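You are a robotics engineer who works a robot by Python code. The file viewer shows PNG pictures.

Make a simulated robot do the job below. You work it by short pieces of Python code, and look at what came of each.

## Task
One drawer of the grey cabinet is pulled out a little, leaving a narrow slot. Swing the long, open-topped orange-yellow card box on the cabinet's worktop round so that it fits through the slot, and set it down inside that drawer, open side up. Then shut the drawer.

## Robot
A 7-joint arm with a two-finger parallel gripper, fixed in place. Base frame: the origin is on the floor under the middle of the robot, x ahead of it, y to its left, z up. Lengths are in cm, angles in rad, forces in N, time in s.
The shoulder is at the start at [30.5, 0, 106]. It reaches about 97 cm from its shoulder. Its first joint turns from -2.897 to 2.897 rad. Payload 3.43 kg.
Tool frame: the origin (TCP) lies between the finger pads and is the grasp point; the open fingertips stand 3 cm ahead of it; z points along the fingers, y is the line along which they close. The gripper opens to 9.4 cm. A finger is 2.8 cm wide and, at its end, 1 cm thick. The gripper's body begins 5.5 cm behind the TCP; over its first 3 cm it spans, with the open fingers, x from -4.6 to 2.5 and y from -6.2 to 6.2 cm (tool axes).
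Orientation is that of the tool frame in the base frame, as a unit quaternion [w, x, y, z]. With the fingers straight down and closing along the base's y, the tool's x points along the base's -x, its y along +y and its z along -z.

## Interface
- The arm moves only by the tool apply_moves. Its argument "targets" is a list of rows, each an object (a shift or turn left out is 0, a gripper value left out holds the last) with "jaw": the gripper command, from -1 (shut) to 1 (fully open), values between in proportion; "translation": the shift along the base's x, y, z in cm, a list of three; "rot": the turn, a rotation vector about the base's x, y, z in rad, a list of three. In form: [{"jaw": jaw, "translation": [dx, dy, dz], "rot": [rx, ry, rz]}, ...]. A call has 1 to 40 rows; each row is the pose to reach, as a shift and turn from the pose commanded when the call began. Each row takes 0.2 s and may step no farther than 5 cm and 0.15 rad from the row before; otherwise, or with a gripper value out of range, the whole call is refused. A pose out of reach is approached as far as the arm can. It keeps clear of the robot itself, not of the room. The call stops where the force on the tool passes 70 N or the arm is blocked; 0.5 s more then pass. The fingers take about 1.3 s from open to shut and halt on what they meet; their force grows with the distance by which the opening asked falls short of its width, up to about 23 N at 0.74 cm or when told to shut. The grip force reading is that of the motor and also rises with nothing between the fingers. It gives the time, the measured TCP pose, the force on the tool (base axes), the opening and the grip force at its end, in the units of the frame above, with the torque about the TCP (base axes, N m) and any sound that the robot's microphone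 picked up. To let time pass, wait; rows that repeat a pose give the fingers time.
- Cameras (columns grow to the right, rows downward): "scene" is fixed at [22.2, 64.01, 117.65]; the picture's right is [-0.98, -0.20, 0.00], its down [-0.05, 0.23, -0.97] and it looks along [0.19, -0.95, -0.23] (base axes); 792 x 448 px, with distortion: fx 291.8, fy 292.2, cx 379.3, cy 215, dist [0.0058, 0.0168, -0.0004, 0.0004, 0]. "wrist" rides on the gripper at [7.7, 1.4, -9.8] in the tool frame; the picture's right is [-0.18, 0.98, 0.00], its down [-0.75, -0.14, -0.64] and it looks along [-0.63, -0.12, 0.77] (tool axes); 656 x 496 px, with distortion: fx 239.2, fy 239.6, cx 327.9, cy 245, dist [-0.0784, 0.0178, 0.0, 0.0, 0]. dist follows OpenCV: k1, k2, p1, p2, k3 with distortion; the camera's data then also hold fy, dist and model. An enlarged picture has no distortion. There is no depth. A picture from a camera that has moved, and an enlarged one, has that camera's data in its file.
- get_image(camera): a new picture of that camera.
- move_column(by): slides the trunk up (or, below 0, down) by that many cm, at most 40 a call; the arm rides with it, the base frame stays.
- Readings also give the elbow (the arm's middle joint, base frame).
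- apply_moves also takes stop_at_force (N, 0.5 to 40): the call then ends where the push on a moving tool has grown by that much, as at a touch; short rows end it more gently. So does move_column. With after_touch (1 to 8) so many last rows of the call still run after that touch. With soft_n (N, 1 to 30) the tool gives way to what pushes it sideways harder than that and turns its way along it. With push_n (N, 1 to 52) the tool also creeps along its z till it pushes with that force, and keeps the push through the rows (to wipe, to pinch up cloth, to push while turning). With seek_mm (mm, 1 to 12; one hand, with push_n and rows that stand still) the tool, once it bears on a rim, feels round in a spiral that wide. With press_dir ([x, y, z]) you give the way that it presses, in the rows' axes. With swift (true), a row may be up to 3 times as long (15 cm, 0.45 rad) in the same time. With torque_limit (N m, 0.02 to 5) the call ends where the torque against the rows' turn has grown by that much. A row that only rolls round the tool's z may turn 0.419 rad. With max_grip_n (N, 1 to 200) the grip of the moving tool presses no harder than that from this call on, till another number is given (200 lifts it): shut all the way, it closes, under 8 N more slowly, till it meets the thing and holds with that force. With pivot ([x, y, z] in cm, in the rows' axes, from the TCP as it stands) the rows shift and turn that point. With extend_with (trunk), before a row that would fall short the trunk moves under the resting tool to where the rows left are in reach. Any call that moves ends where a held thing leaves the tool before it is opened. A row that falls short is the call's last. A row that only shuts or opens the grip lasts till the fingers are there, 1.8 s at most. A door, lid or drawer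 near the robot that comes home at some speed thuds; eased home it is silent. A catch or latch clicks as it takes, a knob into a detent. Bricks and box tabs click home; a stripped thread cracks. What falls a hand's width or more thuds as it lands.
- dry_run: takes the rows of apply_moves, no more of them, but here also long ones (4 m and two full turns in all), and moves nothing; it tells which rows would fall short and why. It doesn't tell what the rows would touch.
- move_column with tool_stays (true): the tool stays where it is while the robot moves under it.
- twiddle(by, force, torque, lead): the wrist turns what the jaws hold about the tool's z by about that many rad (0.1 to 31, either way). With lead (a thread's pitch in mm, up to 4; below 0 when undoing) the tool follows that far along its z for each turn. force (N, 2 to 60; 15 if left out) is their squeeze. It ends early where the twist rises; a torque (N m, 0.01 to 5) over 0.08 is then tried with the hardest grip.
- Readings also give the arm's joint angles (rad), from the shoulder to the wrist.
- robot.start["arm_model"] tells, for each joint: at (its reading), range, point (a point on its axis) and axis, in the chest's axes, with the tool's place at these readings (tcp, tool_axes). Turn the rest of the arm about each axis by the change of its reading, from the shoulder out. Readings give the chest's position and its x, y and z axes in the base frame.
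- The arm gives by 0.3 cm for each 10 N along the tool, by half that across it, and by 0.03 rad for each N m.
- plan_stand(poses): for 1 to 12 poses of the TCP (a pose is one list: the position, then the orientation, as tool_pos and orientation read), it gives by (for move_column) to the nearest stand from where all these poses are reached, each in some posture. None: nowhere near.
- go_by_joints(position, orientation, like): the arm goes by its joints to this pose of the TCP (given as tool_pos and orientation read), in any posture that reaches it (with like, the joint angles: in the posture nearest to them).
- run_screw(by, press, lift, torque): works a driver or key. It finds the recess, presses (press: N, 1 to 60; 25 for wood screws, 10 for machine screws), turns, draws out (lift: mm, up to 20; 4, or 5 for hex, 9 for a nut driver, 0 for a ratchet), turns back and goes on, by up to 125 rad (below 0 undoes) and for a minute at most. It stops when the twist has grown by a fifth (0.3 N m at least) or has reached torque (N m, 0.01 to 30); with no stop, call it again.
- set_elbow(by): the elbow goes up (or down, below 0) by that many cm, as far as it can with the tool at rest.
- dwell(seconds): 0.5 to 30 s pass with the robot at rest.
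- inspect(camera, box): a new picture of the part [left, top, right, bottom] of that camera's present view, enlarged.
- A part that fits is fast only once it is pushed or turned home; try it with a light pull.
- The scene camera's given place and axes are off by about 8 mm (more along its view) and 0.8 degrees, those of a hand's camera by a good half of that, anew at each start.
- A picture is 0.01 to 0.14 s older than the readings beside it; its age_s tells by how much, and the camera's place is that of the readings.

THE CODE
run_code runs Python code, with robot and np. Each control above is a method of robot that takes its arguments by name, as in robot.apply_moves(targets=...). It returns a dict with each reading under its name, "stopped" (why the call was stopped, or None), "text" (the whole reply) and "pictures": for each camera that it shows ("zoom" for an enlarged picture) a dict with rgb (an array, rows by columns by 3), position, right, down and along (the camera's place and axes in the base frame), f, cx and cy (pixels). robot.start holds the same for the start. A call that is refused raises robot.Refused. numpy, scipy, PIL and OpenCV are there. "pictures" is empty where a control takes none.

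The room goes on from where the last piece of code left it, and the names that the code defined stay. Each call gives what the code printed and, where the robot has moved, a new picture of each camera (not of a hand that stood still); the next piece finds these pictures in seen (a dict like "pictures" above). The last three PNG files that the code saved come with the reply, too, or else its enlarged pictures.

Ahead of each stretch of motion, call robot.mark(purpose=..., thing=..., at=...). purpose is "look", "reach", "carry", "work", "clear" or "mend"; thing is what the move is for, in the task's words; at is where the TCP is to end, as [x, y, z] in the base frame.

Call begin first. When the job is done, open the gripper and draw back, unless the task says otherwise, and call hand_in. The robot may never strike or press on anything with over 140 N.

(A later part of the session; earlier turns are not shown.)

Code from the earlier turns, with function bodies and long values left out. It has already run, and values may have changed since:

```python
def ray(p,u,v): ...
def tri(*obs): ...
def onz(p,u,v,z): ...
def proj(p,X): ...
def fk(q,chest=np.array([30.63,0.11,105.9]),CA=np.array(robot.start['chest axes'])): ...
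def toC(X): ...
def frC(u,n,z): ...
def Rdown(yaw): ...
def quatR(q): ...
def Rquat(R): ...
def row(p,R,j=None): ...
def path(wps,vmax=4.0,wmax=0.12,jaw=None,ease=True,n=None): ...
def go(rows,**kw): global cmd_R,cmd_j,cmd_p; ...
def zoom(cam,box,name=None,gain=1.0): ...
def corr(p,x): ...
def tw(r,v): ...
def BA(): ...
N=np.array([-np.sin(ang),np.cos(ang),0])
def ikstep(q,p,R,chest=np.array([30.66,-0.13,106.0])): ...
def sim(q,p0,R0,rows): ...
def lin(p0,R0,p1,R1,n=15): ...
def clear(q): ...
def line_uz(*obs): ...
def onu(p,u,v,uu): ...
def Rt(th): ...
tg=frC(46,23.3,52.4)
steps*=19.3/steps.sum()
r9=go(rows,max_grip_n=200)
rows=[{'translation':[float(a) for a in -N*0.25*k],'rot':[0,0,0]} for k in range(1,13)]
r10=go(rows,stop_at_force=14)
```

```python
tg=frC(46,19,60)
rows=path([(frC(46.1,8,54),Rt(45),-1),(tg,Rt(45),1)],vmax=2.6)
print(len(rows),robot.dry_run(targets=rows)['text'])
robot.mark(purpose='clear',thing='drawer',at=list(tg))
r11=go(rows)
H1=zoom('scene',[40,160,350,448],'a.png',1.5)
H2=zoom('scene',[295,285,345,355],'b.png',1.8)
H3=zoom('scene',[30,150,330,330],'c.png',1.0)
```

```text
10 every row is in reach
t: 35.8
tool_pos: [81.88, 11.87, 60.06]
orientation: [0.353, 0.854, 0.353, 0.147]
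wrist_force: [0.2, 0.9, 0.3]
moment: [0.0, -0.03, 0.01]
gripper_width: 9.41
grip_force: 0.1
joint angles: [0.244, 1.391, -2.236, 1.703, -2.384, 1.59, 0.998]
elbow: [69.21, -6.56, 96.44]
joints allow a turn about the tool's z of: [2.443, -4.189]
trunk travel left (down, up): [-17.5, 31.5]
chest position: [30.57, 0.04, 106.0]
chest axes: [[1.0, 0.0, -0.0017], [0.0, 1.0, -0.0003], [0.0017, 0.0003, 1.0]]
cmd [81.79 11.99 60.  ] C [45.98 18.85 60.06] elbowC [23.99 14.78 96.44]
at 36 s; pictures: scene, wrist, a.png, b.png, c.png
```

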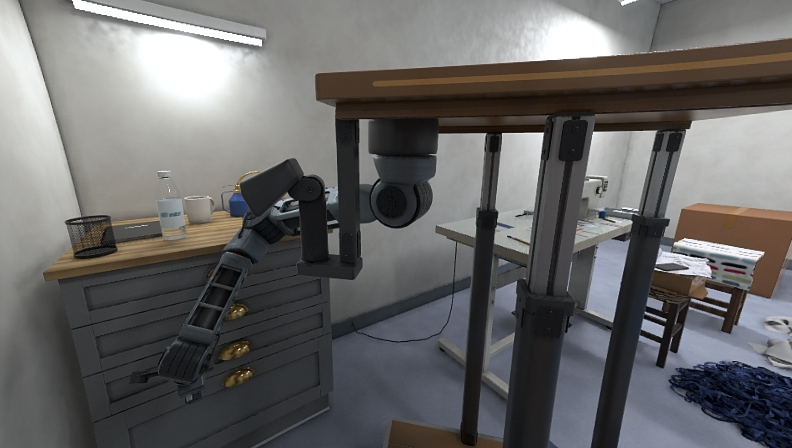

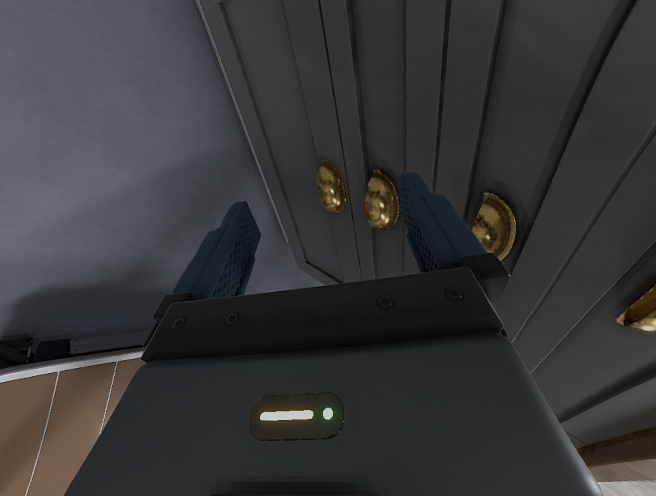

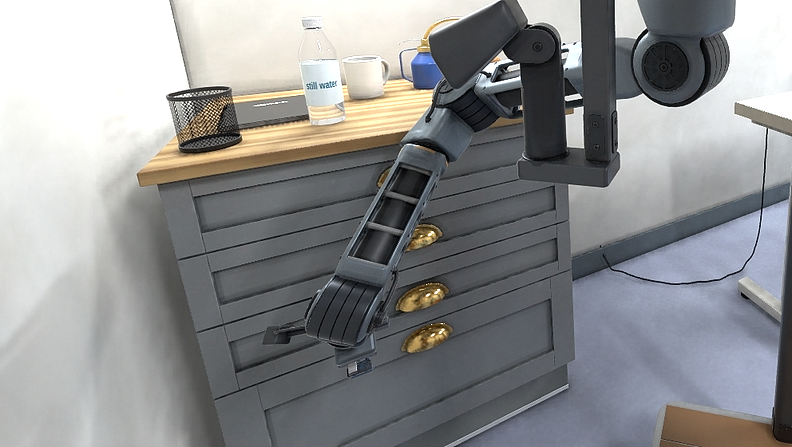

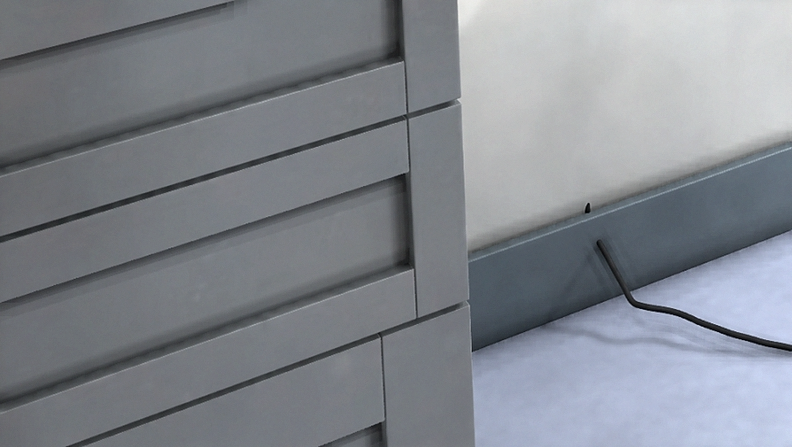

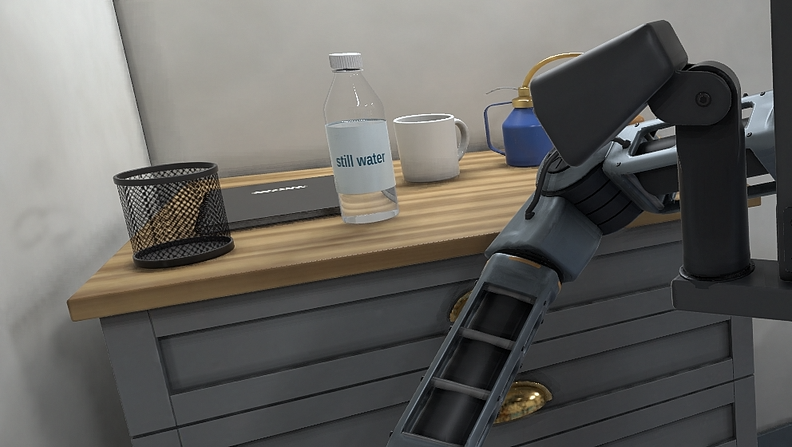

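Request:
hand_in()

```text
Handed in.
```

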